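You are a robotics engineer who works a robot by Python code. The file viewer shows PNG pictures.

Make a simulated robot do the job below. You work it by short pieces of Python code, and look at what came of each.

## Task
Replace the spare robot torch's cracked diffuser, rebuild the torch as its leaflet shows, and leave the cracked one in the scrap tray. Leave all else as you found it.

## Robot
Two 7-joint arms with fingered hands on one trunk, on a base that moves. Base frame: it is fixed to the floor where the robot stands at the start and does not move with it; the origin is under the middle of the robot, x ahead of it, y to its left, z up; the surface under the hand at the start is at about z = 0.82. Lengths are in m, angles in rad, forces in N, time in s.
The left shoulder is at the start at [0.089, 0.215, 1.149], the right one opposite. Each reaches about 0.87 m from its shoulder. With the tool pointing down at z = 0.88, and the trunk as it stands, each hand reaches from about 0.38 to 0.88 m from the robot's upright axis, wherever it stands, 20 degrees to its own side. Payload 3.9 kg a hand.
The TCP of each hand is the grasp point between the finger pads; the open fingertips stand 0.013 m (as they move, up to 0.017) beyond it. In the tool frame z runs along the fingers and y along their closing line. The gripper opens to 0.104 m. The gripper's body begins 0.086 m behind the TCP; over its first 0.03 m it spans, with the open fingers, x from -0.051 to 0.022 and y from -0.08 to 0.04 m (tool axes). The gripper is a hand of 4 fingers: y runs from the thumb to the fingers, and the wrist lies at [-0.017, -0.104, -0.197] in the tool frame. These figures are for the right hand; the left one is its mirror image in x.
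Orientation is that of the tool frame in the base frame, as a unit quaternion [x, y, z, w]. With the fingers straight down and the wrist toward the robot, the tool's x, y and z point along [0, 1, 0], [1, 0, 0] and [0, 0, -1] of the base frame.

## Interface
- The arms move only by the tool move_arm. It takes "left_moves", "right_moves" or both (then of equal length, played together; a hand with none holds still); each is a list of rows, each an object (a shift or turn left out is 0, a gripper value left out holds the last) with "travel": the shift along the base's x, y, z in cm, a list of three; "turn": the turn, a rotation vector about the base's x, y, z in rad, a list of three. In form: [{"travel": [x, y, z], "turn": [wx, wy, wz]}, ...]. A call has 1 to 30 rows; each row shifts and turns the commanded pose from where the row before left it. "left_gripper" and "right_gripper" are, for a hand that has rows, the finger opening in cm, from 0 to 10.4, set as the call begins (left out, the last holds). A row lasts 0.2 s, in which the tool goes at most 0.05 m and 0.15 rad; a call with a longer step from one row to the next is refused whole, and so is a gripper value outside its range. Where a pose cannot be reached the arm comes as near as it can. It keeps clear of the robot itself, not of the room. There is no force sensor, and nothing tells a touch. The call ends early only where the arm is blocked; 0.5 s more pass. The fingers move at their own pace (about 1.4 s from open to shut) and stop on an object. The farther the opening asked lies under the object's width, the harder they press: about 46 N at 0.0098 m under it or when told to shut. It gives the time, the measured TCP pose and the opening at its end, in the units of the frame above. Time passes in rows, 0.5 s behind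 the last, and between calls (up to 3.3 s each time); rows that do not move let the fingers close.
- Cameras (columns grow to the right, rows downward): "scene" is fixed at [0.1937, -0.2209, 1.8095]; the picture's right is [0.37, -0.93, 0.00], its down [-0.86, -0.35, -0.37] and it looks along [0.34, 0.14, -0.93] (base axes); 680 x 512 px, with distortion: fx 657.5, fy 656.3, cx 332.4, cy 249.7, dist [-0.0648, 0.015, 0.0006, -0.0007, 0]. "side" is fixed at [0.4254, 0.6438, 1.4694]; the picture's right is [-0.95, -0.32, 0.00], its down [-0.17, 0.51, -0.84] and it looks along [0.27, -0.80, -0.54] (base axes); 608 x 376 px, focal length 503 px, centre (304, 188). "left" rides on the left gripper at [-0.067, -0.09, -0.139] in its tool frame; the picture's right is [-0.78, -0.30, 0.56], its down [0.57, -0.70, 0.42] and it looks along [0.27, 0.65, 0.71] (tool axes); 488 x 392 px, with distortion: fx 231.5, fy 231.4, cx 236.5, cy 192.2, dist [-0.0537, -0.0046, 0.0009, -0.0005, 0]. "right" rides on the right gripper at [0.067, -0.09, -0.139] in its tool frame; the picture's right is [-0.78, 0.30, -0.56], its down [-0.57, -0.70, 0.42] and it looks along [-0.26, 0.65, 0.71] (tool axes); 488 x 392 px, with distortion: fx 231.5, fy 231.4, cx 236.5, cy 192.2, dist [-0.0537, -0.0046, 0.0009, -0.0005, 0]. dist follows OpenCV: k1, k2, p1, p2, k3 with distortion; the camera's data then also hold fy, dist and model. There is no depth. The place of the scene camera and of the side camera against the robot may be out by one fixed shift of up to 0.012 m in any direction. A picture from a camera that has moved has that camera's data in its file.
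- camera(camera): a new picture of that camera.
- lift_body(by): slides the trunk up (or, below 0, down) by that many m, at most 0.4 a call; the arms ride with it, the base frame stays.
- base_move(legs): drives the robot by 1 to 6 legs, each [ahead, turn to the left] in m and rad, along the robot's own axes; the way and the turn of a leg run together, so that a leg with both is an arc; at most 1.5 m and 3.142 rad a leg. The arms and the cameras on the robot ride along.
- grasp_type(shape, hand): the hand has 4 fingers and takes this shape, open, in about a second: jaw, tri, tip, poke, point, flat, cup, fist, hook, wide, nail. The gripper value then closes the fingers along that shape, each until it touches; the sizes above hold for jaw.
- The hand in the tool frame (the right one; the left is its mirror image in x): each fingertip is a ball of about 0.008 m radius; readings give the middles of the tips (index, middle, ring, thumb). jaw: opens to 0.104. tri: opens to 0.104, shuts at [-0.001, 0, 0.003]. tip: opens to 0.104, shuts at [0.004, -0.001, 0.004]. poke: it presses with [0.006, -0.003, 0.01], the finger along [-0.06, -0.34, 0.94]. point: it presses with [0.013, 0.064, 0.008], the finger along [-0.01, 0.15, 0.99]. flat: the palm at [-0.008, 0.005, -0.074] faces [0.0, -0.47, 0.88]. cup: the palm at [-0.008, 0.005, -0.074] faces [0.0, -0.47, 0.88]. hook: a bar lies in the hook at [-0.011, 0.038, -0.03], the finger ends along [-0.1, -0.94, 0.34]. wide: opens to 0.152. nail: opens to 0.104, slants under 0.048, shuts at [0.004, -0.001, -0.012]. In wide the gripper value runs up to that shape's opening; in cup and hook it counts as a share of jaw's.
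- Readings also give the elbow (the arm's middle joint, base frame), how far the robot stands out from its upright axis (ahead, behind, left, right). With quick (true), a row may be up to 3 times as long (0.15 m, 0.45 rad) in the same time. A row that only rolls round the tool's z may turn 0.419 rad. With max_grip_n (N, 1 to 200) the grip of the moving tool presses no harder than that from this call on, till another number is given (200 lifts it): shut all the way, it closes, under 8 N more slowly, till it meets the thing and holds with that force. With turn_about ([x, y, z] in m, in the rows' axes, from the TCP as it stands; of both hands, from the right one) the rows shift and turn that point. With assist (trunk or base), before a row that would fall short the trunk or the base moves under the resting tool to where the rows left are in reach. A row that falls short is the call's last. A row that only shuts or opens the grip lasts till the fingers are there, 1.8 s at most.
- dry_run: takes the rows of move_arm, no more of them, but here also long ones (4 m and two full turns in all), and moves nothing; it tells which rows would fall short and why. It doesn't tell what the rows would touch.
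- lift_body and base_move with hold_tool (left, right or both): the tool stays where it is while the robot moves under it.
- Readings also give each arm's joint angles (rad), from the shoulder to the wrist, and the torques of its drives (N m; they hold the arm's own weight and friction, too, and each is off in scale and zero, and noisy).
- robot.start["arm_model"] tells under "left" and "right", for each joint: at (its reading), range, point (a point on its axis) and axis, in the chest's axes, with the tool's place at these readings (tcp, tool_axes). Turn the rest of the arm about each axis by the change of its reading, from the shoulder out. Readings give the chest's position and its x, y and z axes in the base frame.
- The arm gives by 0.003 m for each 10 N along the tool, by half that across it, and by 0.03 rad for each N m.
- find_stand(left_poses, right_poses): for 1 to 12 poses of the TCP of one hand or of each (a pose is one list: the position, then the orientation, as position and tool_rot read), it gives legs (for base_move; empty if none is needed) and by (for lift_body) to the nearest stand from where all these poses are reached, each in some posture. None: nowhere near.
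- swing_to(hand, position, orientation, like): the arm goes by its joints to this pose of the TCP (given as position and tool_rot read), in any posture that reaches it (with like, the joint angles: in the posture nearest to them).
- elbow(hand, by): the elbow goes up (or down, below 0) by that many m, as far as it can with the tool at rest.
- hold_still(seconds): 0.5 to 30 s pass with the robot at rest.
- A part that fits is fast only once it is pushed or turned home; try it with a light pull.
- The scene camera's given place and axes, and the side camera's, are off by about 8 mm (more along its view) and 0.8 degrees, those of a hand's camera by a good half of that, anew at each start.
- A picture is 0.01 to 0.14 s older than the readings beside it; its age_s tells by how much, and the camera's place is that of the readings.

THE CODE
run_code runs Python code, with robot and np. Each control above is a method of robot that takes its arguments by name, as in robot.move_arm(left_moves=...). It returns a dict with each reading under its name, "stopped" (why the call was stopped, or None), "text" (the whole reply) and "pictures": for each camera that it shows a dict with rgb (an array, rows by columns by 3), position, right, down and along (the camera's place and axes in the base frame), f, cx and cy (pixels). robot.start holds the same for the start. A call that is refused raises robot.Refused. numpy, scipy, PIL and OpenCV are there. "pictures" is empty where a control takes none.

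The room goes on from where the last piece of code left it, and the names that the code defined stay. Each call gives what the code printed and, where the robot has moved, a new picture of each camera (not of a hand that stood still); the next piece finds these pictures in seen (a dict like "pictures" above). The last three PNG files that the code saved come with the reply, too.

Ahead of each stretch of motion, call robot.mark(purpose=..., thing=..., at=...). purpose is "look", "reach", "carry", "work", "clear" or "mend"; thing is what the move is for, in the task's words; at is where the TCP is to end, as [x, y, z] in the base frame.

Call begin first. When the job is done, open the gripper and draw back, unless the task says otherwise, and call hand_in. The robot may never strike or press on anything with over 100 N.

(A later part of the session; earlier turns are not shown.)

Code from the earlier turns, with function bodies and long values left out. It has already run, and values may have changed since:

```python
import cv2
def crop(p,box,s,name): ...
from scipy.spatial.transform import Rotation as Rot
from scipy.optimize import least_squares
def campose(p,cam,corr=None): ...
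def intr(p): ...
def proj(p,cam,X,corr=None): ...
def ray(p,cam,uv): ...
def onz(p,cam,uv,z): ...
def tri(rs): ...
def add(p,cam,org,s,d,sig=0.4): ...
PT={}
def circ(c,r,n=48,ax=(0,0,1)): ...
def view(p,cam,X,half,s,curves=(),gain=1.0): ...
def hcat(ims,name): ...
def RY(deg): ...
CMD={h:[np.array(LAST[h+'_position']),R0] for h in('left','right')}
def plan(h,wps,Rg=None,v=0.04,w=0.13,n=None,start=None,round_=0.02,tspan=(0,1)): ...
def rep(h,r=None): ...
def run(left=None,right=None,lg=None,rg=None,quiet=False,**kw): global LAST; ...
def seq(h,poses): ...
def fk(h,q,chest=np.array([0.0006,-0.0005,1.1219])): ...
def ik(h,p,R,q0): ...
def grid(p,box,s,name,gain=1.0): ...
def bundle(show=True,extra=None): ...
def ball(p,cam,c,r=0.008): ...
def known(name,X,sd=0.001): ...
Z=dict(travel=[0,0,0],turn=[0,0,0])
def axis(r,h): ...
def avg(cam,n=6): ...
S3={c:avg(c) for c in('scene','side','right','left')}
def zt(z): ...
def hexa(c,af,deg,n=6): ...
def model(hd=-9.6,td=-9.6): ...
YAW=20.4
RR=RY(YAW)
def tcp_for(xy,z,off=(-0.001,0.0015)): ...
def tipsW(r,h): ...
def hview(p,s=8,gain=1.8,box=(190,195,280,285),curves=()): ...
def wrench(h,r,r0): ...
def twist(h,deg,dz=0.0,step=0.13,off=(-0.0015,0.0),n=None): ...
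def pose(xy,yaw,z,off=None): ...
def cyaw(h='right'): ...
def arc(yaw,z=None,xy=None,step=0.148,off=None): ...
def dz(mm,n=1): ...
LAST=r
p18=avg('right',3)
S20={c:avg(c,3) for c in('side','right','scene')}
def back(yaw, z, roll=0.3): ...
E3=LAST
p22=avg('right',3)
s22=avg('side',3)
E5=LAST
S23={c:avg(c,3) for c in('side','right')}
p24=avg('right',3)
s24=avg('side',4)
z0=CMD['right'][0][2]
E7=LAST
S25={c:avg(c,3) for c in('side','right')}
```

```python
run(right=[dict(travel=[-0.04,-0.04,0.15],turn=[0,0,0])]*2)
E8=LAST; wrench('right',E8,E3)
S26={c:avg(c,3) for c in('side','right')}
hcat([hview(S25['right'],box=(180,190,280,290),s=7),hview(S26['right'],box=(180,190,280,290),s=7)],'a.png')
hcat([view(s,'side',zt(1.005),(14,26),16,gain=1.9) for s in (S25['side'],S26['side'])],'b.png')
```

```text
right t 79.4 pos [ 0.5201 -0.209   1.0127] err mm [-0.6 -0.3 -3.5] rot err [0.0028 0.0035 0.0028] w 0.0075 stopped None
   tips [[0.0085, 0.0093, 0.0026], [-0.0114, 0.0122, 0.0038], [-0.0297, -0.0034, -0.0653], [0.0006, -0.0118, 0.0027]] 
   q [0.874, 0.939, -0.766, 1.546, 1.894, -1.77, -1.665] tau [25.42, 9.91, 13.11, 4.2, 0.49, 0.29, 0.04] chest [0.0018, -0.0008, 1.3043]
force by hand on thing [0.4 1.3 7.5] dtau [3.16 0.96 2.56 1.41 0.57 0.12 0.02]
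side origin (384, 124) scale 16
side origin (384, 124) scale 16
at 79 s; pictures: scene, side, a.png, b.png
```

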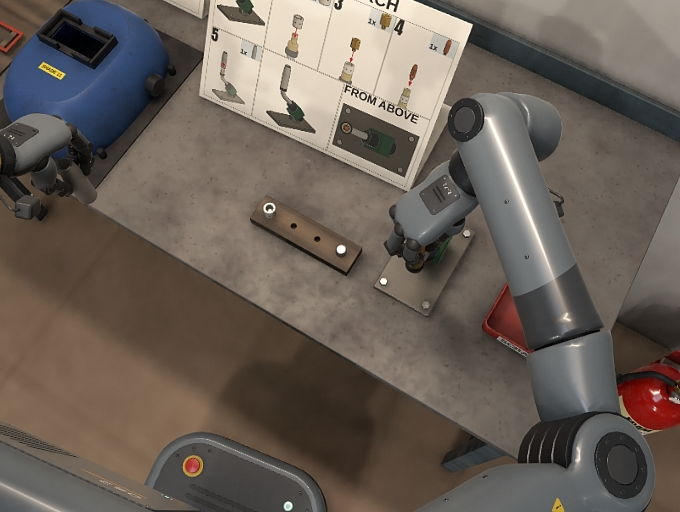

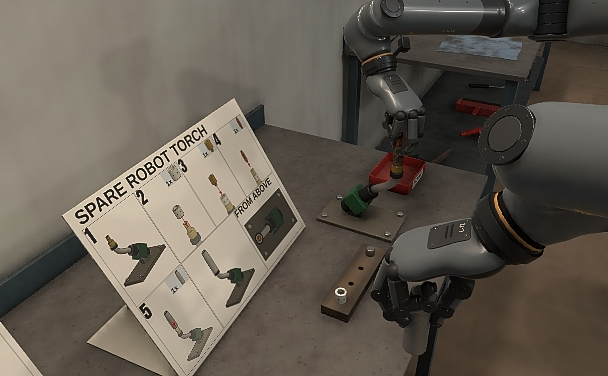

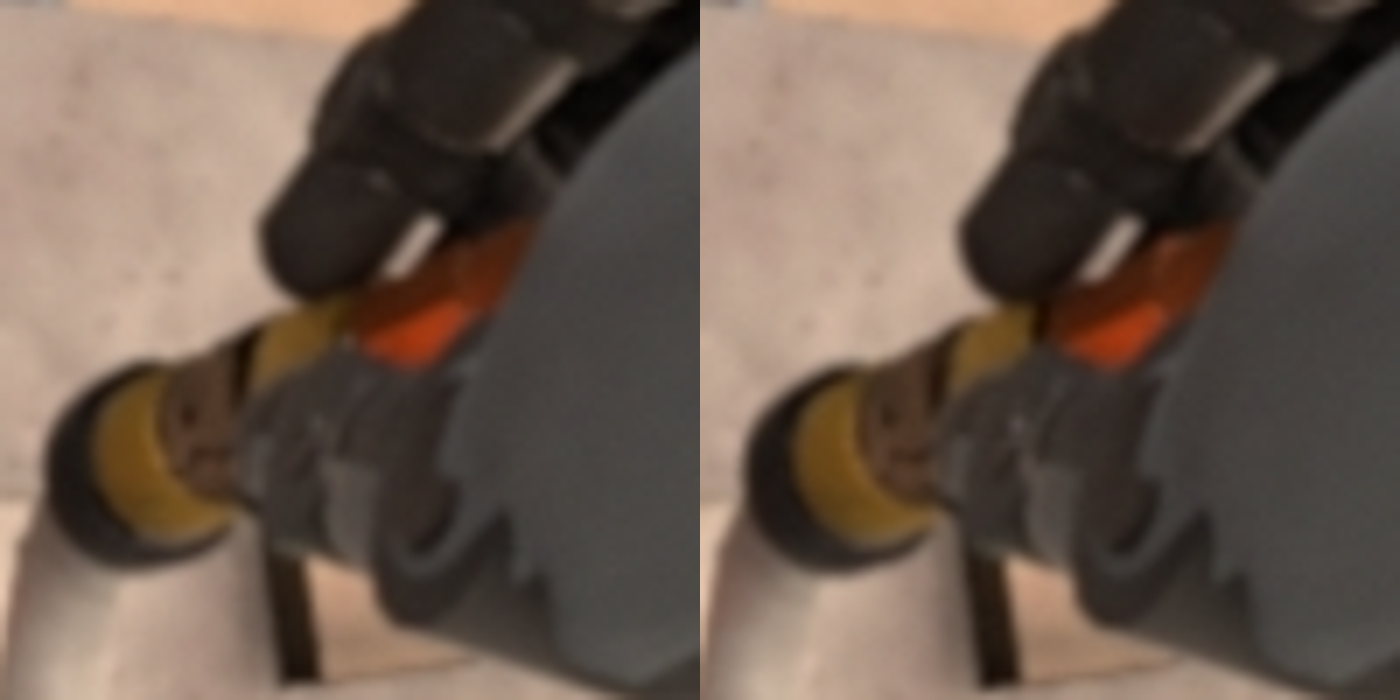

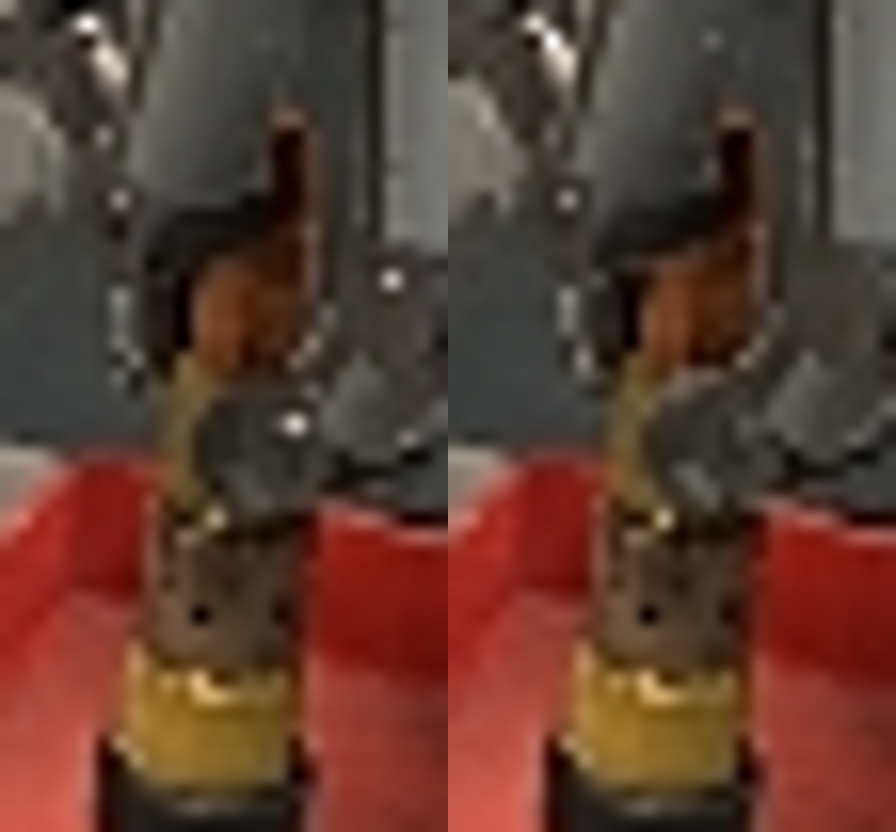

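```python
from scipy.ndimage import map_coordinates, gaussian_filter
def reg(a,b,mask,aff=False):
    A=gaussian_filter(np.log(a['rgb'].astype(float)+8),(0.6,0.6,0)); B=gaussian_filter(np.log(b['rgb'].astype(float)+8),(0.6,0.6,0))
    yy,xx=np.nonzero(mask)
    def f(x):
        return np.concatenate([map_coordinates(B[...,c],[yy+x[1],xx+x[0]],order=3)-A[yy,xx,c]-x[2+c] for c in range(3)])
    s=least_squares(f,np.zeros(5),loss='soft_l1',f_scale=0.05,diff_step=None,x_scale=1); return s.x[:2]
def pmask(poly,shape=(392,488)):
    m=np.zeros(shape,np.uint8); cv2.fillPoly(m,[np.int32(poly)],1); return m>0
c2=lambda P_:np.array(P_)/7+[180,190]
lo=pmask(c2([(35,440),(150,340),(215,330),(225,440),(180,540),(100,565),(45,520)]))
hi=pmask(c2([(290,290),(350,260),(455,215),(500,260),(480,340),(370,420),(310,400)]))
for n,p in(('p22',p22),('p24',p24)):
    a,b=reg(p18,p,lo),reg(p18,p,hi); print(n,a,b,'rel',b-a, 'along',(b-a)@np.array([0.91,-0.41]))
print('px per mm',proj(p18,'right',zt(1.016))-proj(p18,'right',zt(1.015)))
hcat([hview(s['right'],s=16,box=(200,226,230,262),gain=2.6) for s in (S20,S23,S25)],'a.png')
hcat([hview(s,s=14,box=(200,222,238,262),gain=1.9) for s in (p18,p22,p24)],'b.png')
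hcat([view(s,'side',zt(1.035),(7,10),36,gain=1.9) for s in (S3['side'],s22,s24)],'c.png')
```

```text
p22 [0.6119 0.7262] [0.5204 0.8373] rel [-0.0915  0.1111] along -0.12881773280405756
p24 [-1.3107  0.9629] [-1.1423  0.7823] rel [ 0.1684 -0.1806] along 0.22724941432673434
px per mm [ 0.7637 -0.3843]
side origin (393, 126) scale 36
side origin (393, 126) scale 36
side origin (393, 126) scale 36
at 79 s; pictures: a.png, b.png, c.png
```

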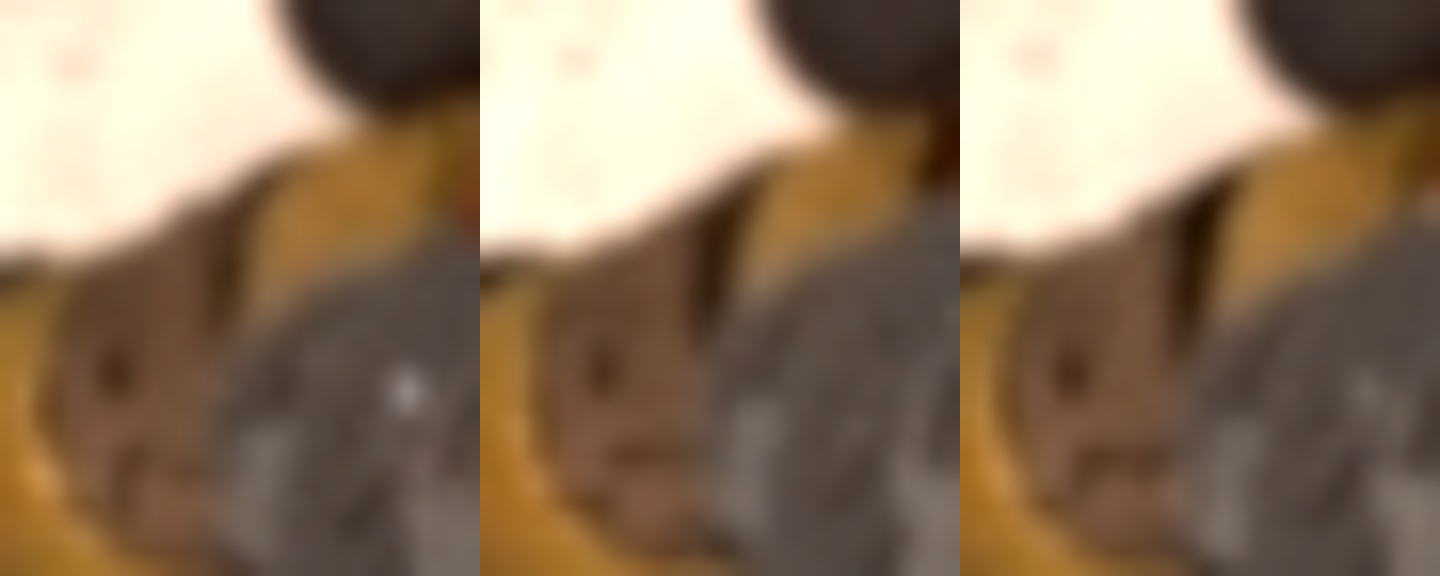

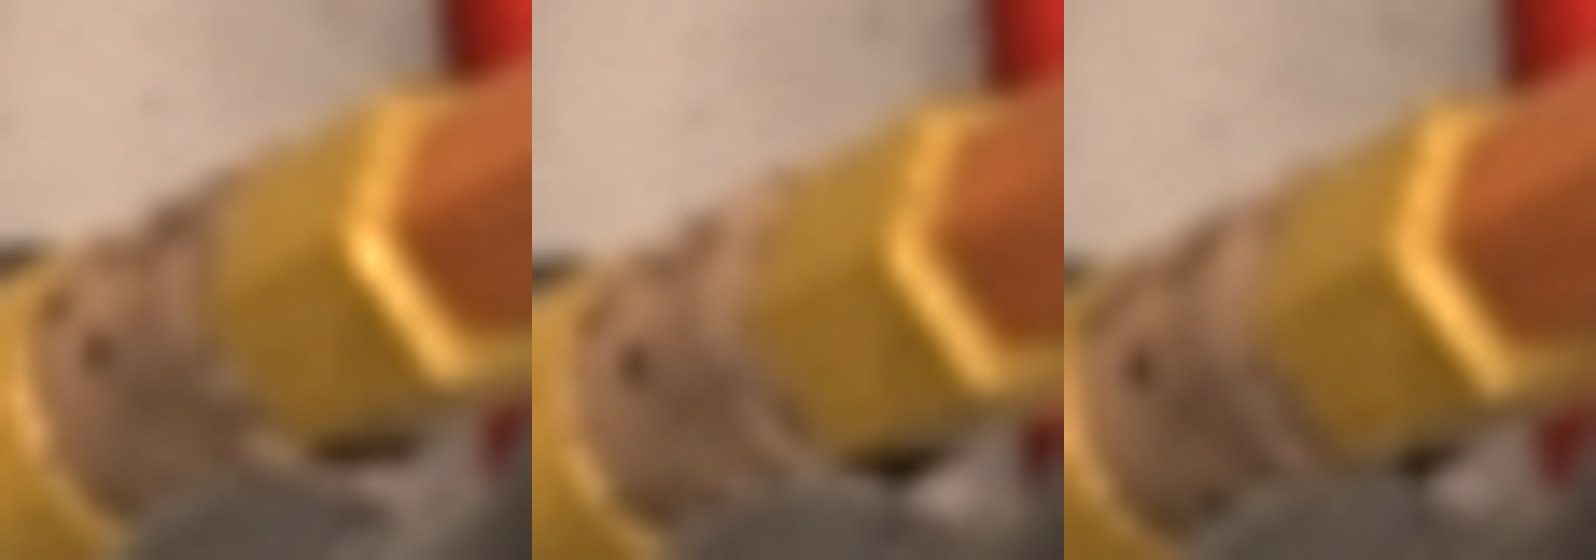

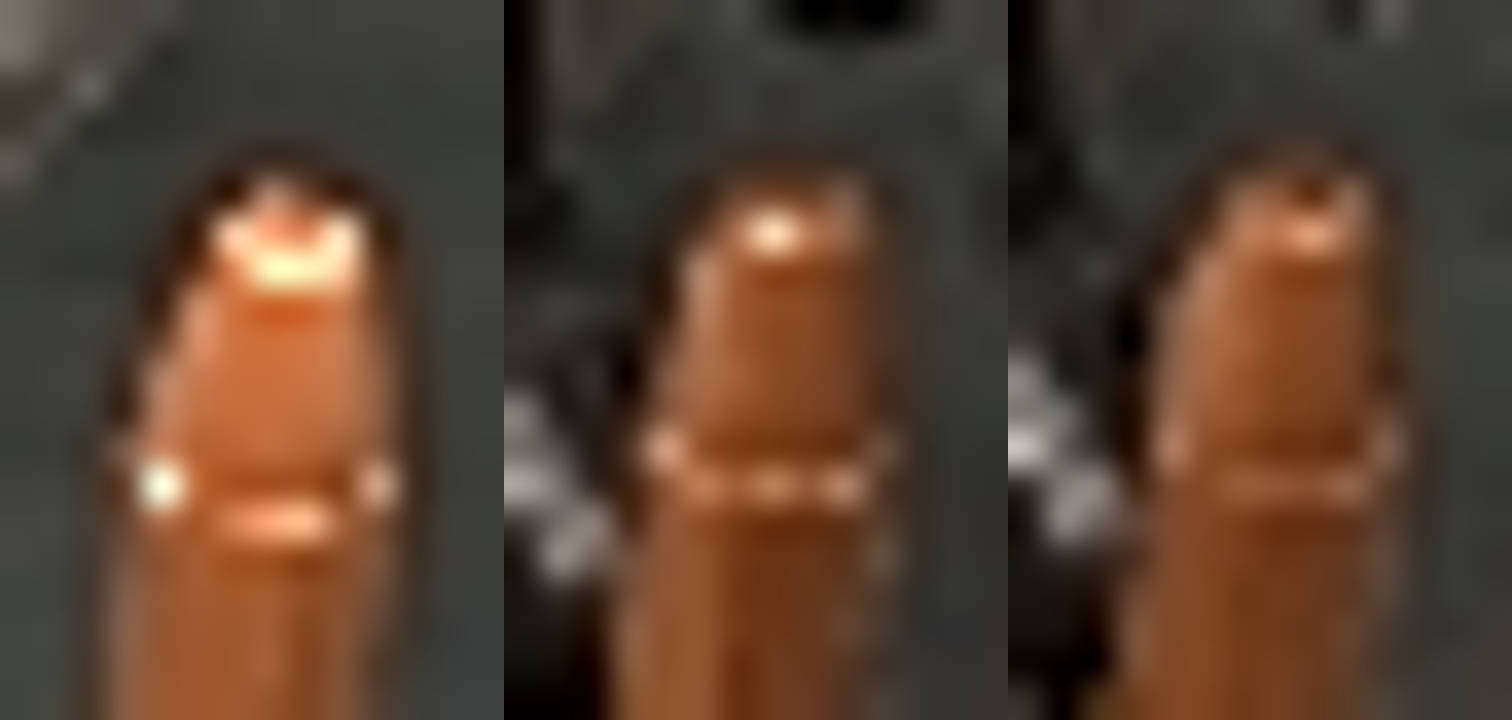

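```python
ZG=1.0105
def stroke_off(zg,rise=0.0045):
    e=LAST['right_position'][2]-CMD['right'][0][2]
    run(right=dz(max(-4,min(0,e*1000)))+[Z],rg=3.1,quiet=True)
    run(right=back(-40,zg)); p=avg('right',2)
    run(right=[Z],rg=0,max_grip_n=20,quiet=True); a=LAST
    run(right=arc(138,zg+rise)); F=wrench('right',LAST,E3)
    print('rose',LAST['right_position'][2]-a['right_position'][2]); return p
p27=stroke_off(1.0105)
S27={c:avg(c,3) for c in('side','right')}
hcat([hview(s['right'],s=16,box=(200,226,230,262),gain=2.6) for s in (S23,S25,S27)],'a.png')
hcat([hview(s,s=14,box=(200,222,238,262),gain=1.9) for s in (p22,p24,p27)],'b.png')
```

```text
right t 83.5 pos [ 0.5214 -0.2042  1.012 ] err mm [-1.7  0.3  1.5] rot err [ 0.0017 -0.0036  0.001 ] w 0.0294 stopped None
   tips [[0.0087, 0.023, 0.0037], [-0.0111, 0.0235, 0.0037], [-0.0302, -0.0071, -0.054], [0.0004, -0.0251, 0.0029]] 
   q [0.492, 0.874, -0.81, 2.171, 0.314, -1.833, 1.682] tau [14.41, 6.43, 9.05, 4.96, -1.1, 0.14, 0.0] chest [0.0002, -0.0001, 1.3012]
right t 89.9 pos [ 0.5197 -0.209   1.0131] err mm [-1.8 -1.1 -1.9] rot err [ 0.0045 -0.0002  0.0028] w 0.0079 stopped None
   tips [[0.0083, 0.0092, 0.0037], [-0.011, 0.0117, 0.0031], [-0.0297, -0.0049, -0.0644], [0.0006, -0.0125, 0.0025]] 
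   q [0.895, 0.956, -0.798, 1.546, 1.916, -1.749, -1.672] tau [26.32, 7.71, 12.57, 3.87, 0.58, 0.32, -0.02] chest [0.0018, -0.0007, 1.3024]
force by hand on thing [0.2 2.1 6.6] dtau [ 4.06 -1.24  2.02  1.08  0.66  0.15 -0.04]
rose 0.0020999999999999908
at 90 s; pictures: scene, side, a.png, b.png
```

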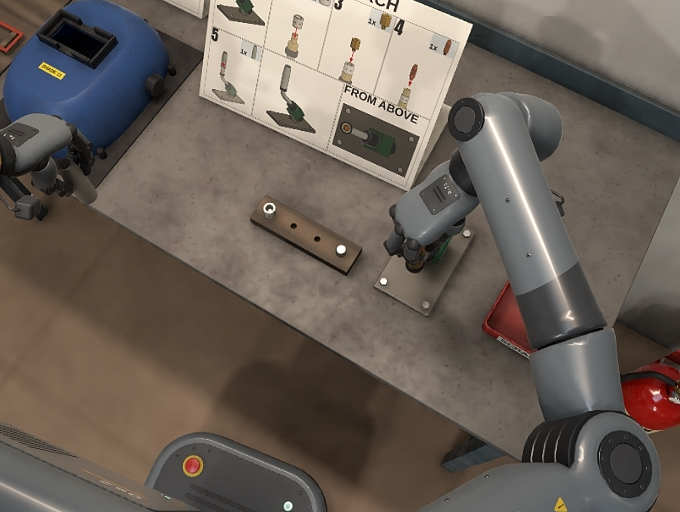

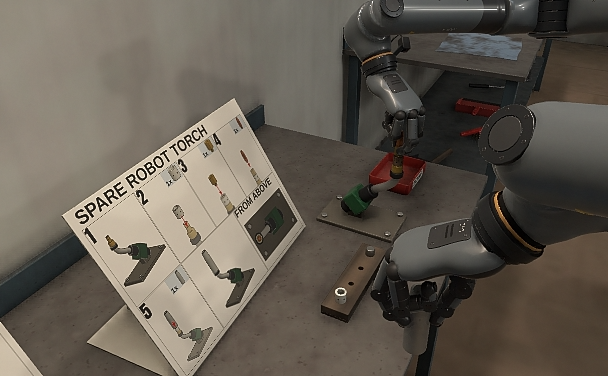

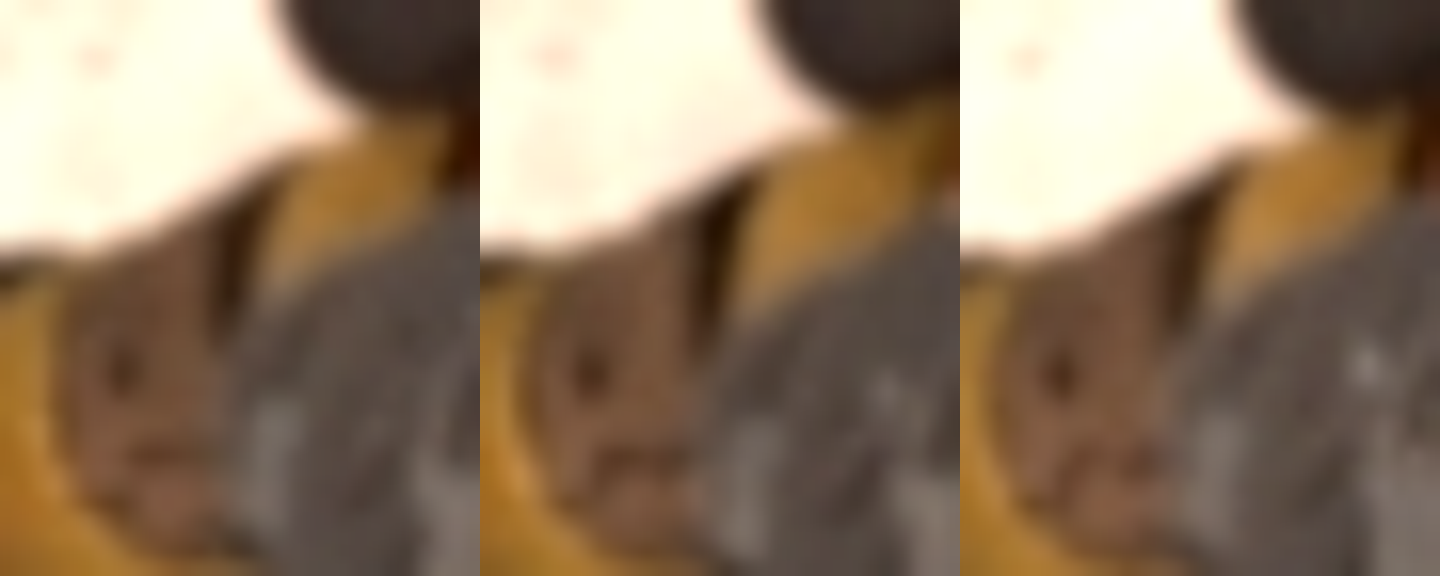

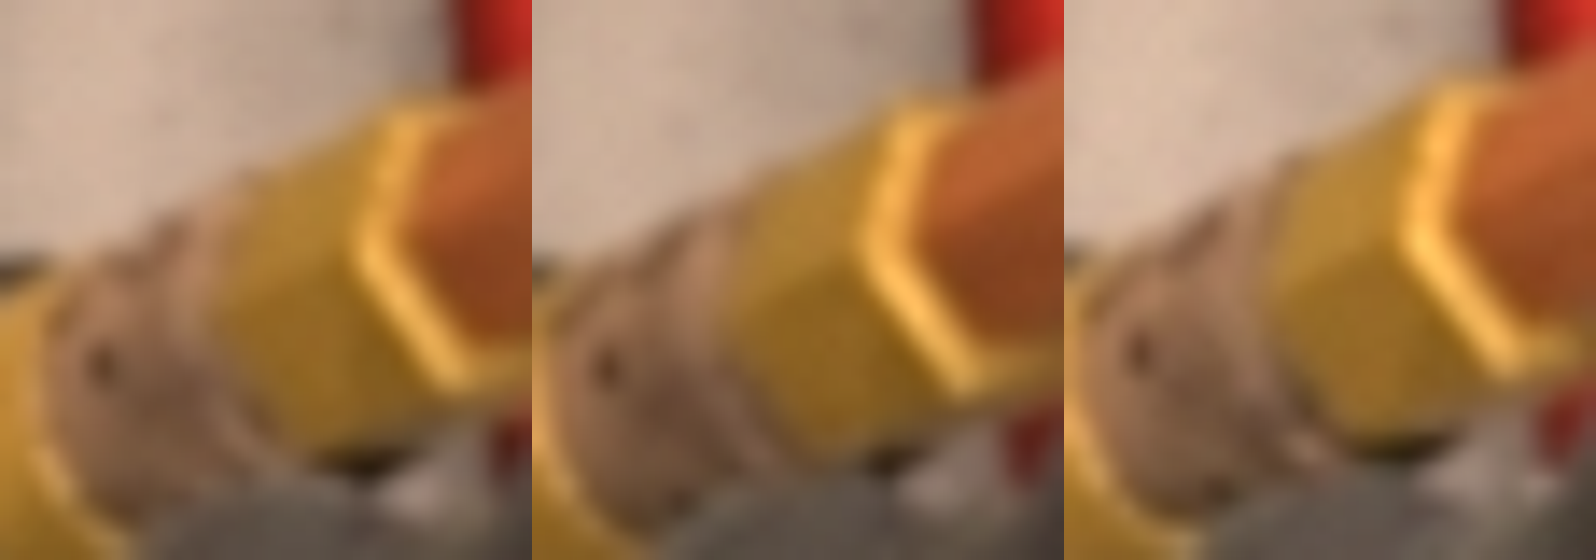

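```python
SS=[];PP=[]
for k in range(2):
    PP.append(stroke_off(1.0105+0.0005*(k+1),rise=0.0055)); SS.append(avg('right',3))
    F=wrench('right',LAST,E3); e=LAST['right_position'][2]-CMD['right'][0][2]
    if F[2]<3.5 and e>-0.0012: print('free?'); break
hcat([hview(s,s=16,box=(200,226,230,262),gain=2.6) for s in [S27['right']]+SS],'a.png')
hcat([hview(s,s=14,box=(200,222,238,262),gain=1.9) for s in [p27]+PP],'b.png')
hcat([view(s,'side',zt(1.005),(14,26),16,gain=1.9) for s in (S27['side'],avg('side',3))],'c.png')
```

```text
right t 93.8 pos [ 0.5194 -0.2044  1.0131] err mm [-3.7  0.1  2.1] rot err [ 0.0027 -0.001   0.001 ] w 0.0316 stopped None
   tips [[0.0087, 0.0228, 0.0041], [-0.0107, 0.0231, 0.0035], [-0.0301, -0.0071, -0.0539], [-0.0002, -0.0254, 0.0032]] 
   q [0.515, 0.908, -0.833, 2.183, 0.351, -1.822, 1.712] tau [15.82, 6.46, 9.25, 4.12, -1.07, 0.13, -0.03] chest [-0.0005, 0.0002, 1.3003]
right t 100.9 pos [ 0.5197 -0.2072  1.019 ] err mm [-1.8  0.7  2.5] rot err [0.0063 0.0006 0.0072] w 0.0094 stopped None
   tips [[0.0079, 0.0109, 0.0029], [-0.0112, 0.014, 0.003], [-0.0297, -0.0049, -0.0636], [0.0004, -0.0111, 0.0021]] 
   q [0.901, 0.956, -0.794, 1.548, 1.922, -1.758, -1.67] tau [22.2, 9.62, 10.64, 2.03, -0.07, 0.08, 0.05] chest [-0.0001, 0.0009, 1.3044]
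force by hand on thing [-0.2 -0.5  0.3] dtau [-0.06  0.67  0.09 -0.76  0.01 -0.09  0.03]
rose 0.006099999999999994
force by hand on thing [-0.2 -0.5  0.3] dtau [-0.06  0.67  0.09 -0.76  0.01 -0.09  0.03]
free?
side origin (384, 124) scale 16
side origin (384, 124) scale 16
at 101 s; pictures: scene, right, side, a.png, b.png, c.png
```

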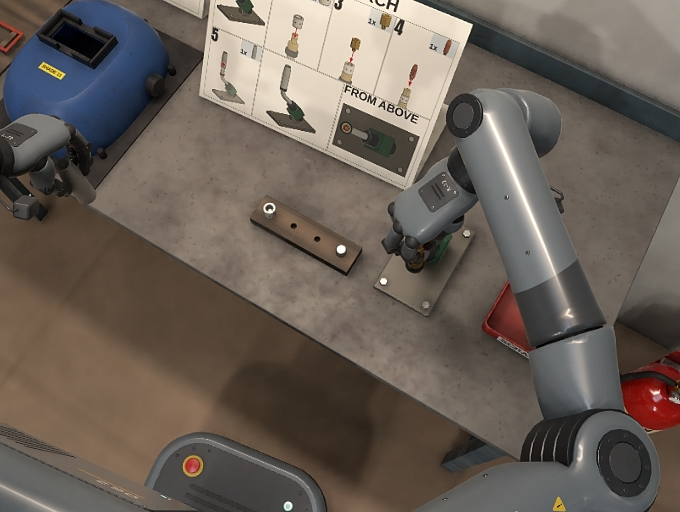

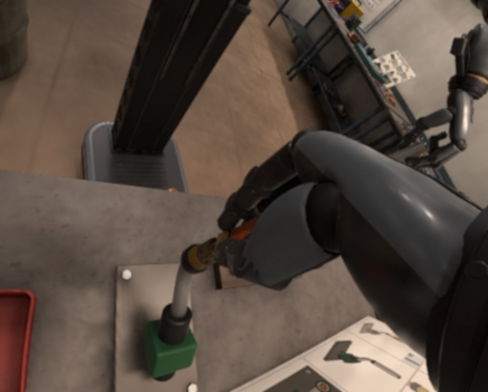

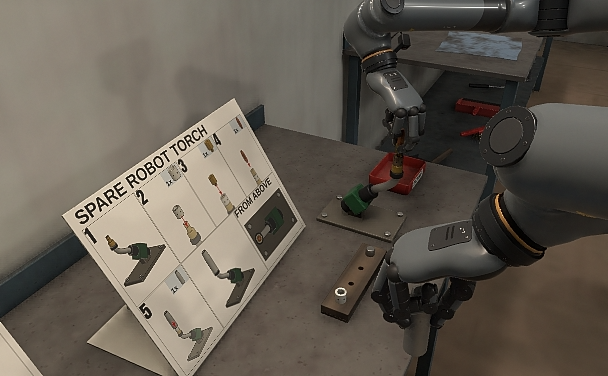

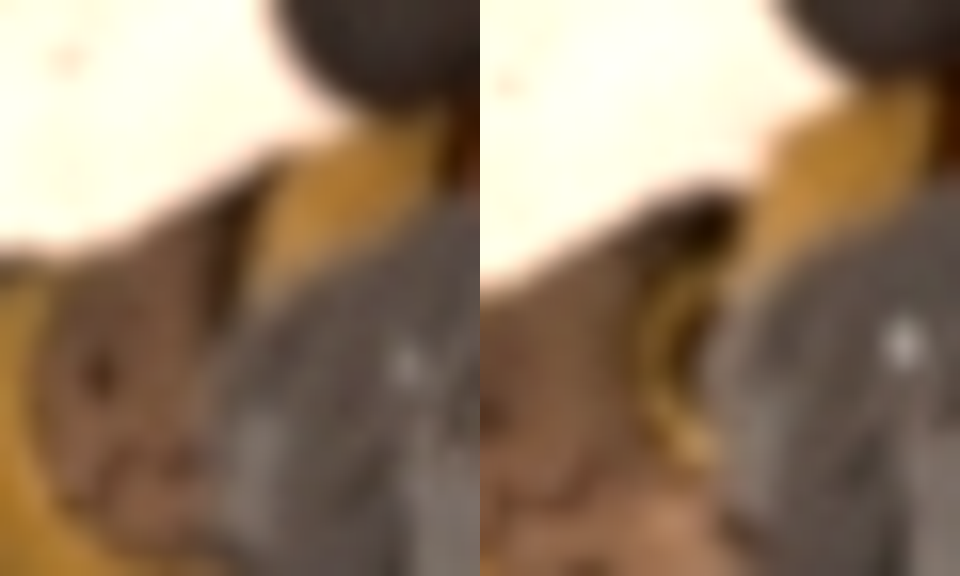

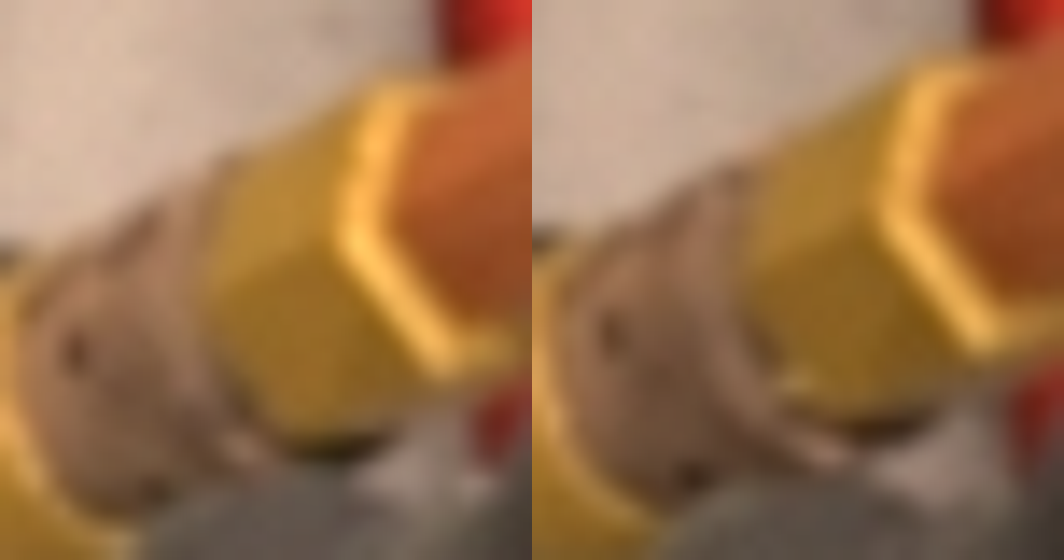

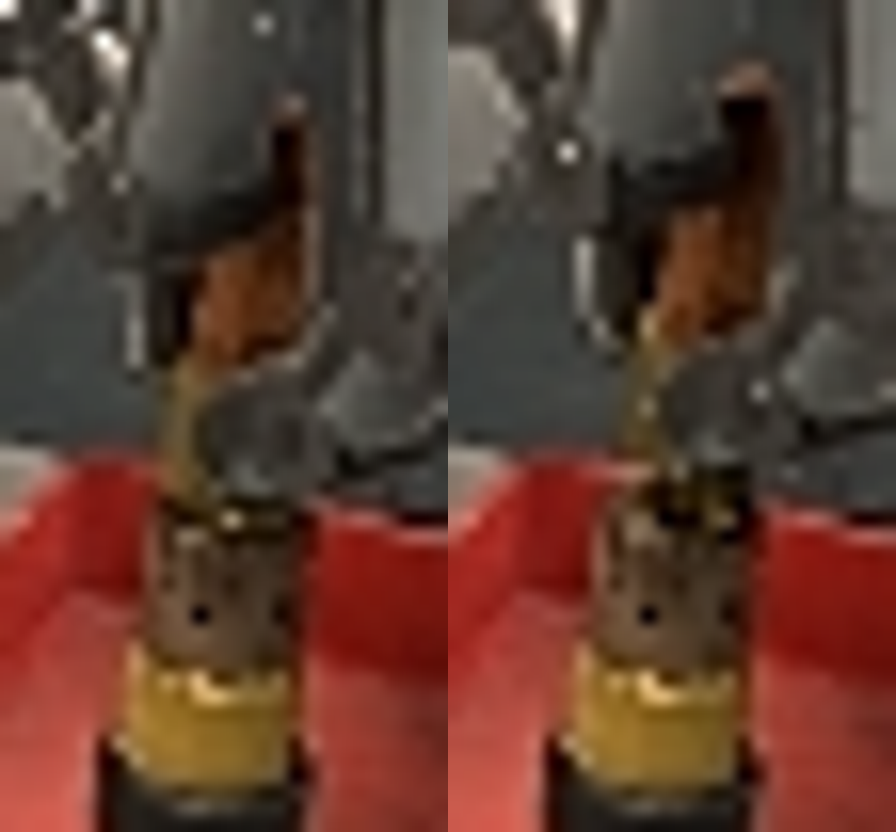

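```python
def sync(h='right',k=1.0):
    CMD[h][0]=CMD[h][0]+k*(np.array(LAST[h+'_position'])-CMD[h][0])
CMD['right'][0]=CMD['right'][0]+[-0.0022,0.0005,0.0022]
OFFU=np.array([-0.002,0.0015,0])
c=CMD['right'][0].copy(); h=pose(PT['h1'],YAW,0.877,OFFU)
robot.mark(purpose="carry",thing="tip holder with contact tip",at=(h-[0,0,0.021]).tolist())
r1=plan('right',[c+[0,0,0.012]],n=2)
r2=plan('right',[c+[0,0,0.03],np.r_[h[0]-0.005,h[1]-0.03,1.03],h+[0,0,0.06],h],RR,start=[c+[0,0,0.012],CMD['right'][1]],n=22,round_=0.05,tspan=(0.0,0.78))
print(max(np.linalg.norm(r['turn']) for r in r2),robot.dry_run(right_moves=r1+r2)['text'].split('\n')[0])
run(right=r1+r2)
F0=LAST; axis(LAST,'right')
S28={c:avg(c,4) for c in('side','right','scene')}
hcat([hview(S28['right'],box=(180,190,280,290),s=9),view(S28['side'],'side',h-[0,0,0.005],(25,32),14,gain=2.2)],'a.png')
hcat([view(S28[c],c,zt(0.985),(14,18),22,gain=1.6) for c in('side','scene')],'b.png')
```

```text
0.1302682914664466 every row is in reach
right t 106.2 pos [ 0.5471 -0.043   0.877 ] err mm [-0.4 -1.5  0. ] rot err [-0.0028 -0.0005  0.0094] w 0.0093 stopped None
   tips [[0.0086, 0.0102, 0.003], [-0.0104, 0.0131, 0.0028], [-0.0297, -0.0049, -0.0636], [0.0004, -0.0111, 0.0021]] 
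   q [0.559, 0.674, -1.103, 1.791, 0.286, -1.0, 0.937] tau [16.44, 3.28, 9.36, 5.84, -1.01, 0.62, 0.02] chest [0.0009, 0.0001, 1.302]
axis in tool [-0.0023  0.0022  0.0026] dia 0.0111 base [ 0.55   -0.0444  0.8744]
side origin (337, 224) scale 14
side origin (384, 142) scale 22
scene origin (403, 237) scale 22
at 106 s; pictures: scene, right, side, a.png, b.png
```

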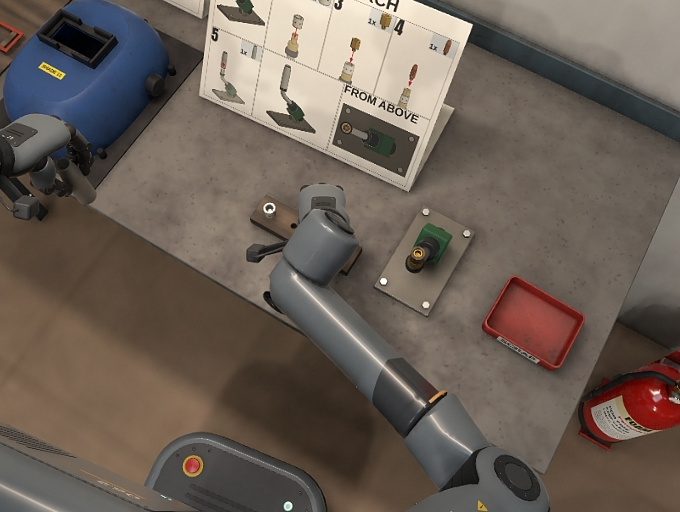

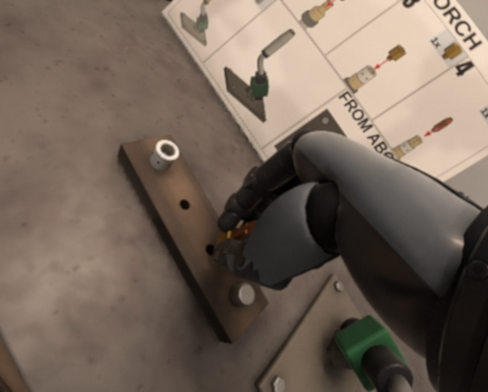

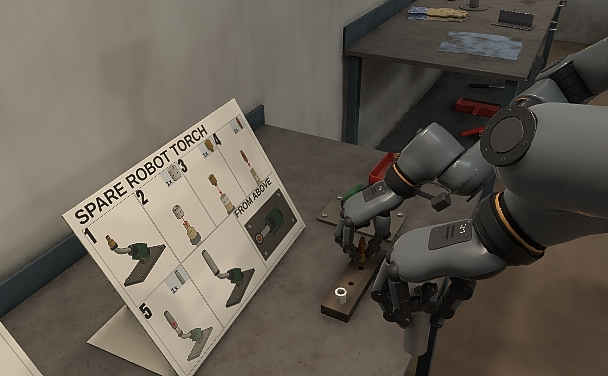

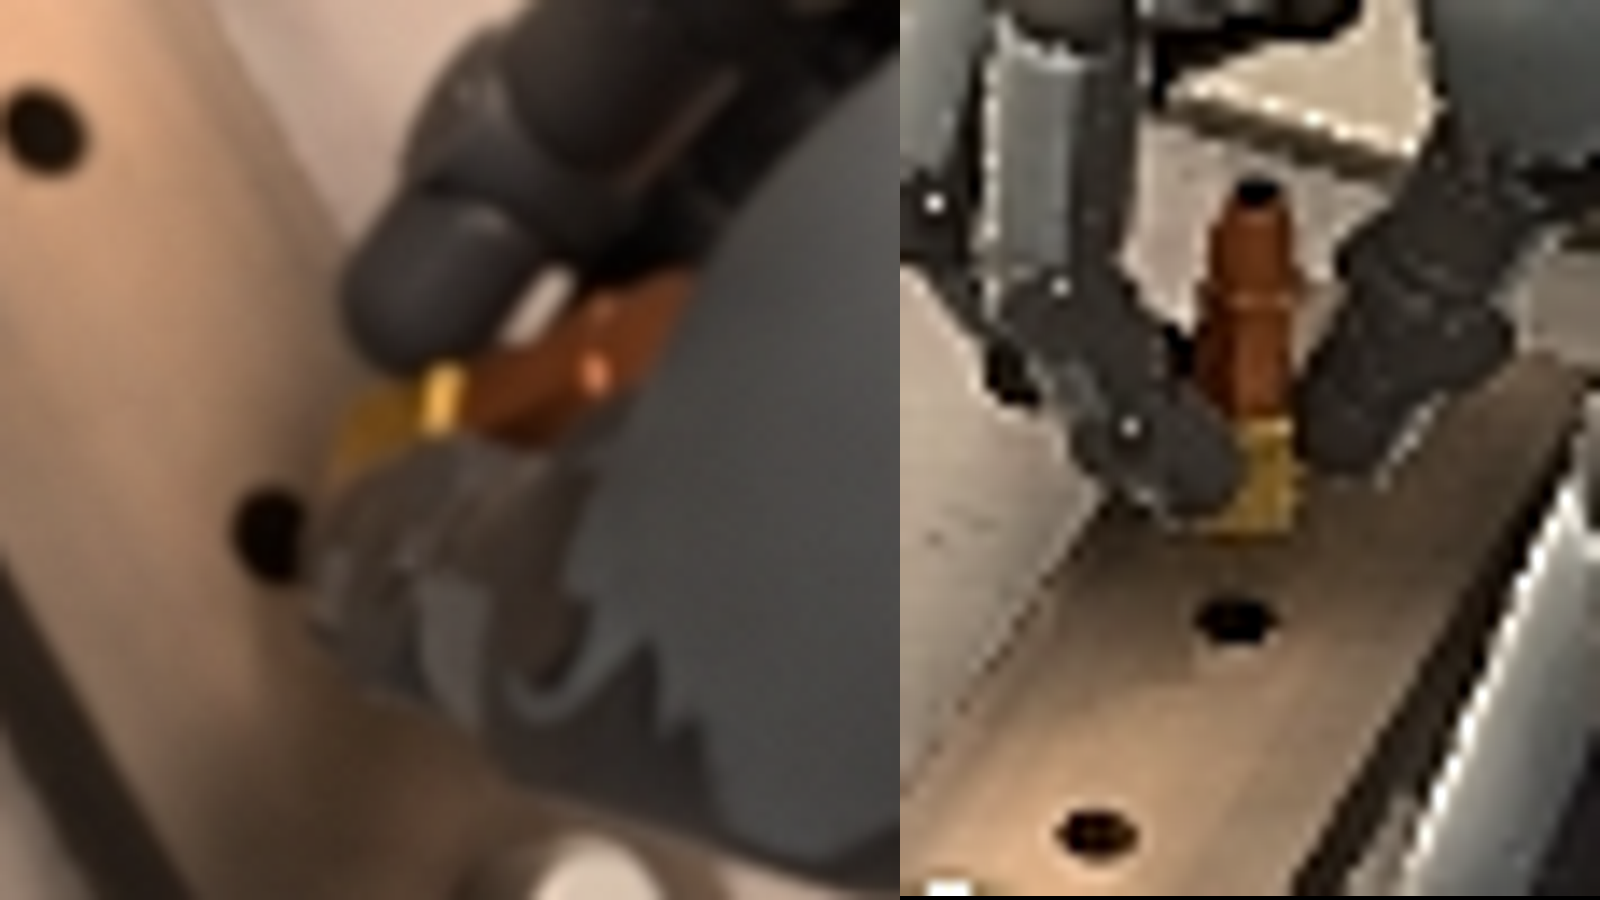

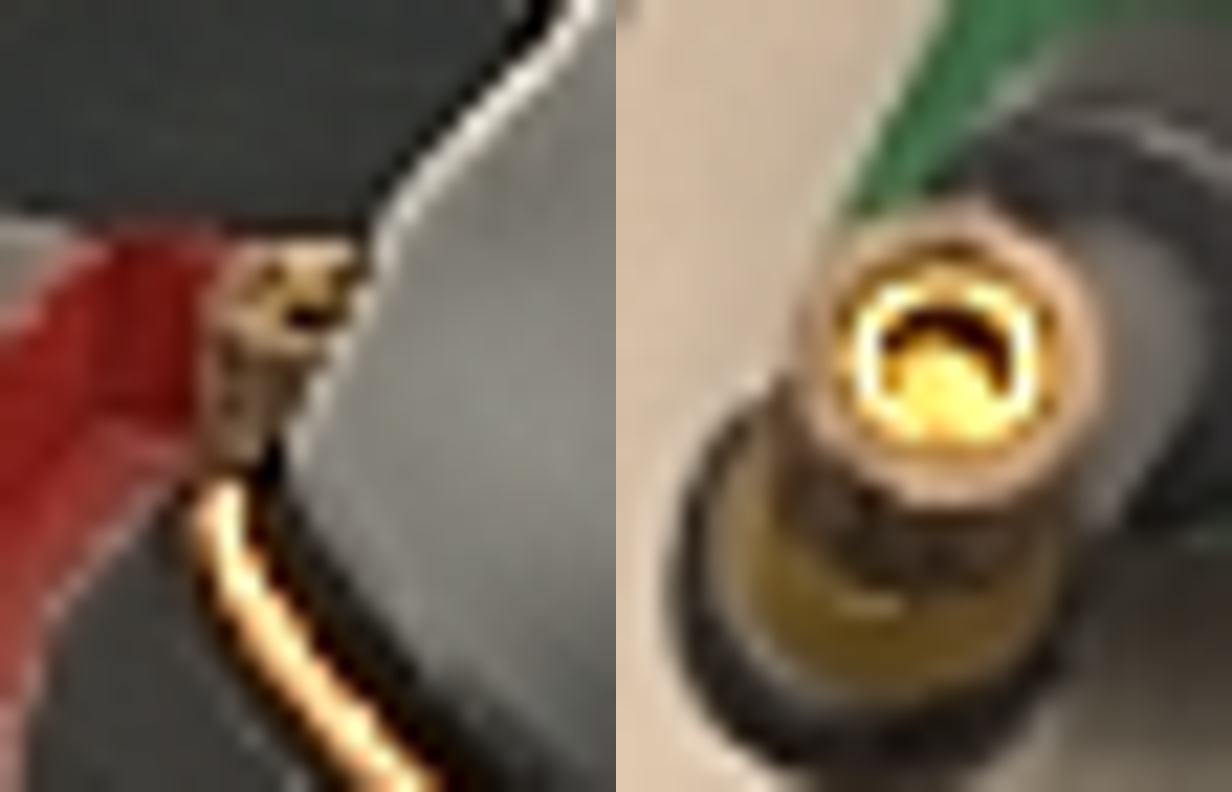

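```python
grid(S28['right'],(140,130,360,392),5,'c.png',1.6)
for n in('dif','h2','h1','peg','FL','NL'): print(n,(proj(S28['right'],'right',PT[n])-[140,130]+0.5)*5)
def unit(b,tilt=(0,0),deg=0.0):
    # b: centre of the holder's underside
    R=Rot.from_rotvec([tilt[0],tilt[1],0]); o=np.zeros(3); u=lambda z:np.array([0,0,z])
    cs=[circ(u(0.0478),0.0035,16),circ(u(0.034),0.006,24),hexa(u(0.0338),0.012,deg,3),hexa(u(0.0152),0.016,deg,5),hexa(u(0.0),0.016,deg,5),circ(u(-0.006),0.004,16)]
    return [np.array(b)+R.apply(c) for c in cs]
b0=np.array([0.550,-0.0444,0.8625])
cv=unit(b0,deg=YAW+22)+[circ(PT['h1'],0.005,24),circ(PT['h2'],0.005,24)]
hcat([hview(S28['right'],box=(195,210,265,265),s=13,gain=2.2,curves=cv),view(S28['side'],'side',h-[0,0,0.003],(14,24),20,cv,gain=2.2)],'a.png')
```

```text
dif [140.9708  93.9564]
h2 [226.6823 366.6036]
h1 [354.941  591.6031]
peg [536.0179 816.8841]
FL [997.7561 775.0208]
NL [ 698.7376 1268.3499]
side origin (348, 231) scale 20
at 106 s; pictures: c.png, a.png
```

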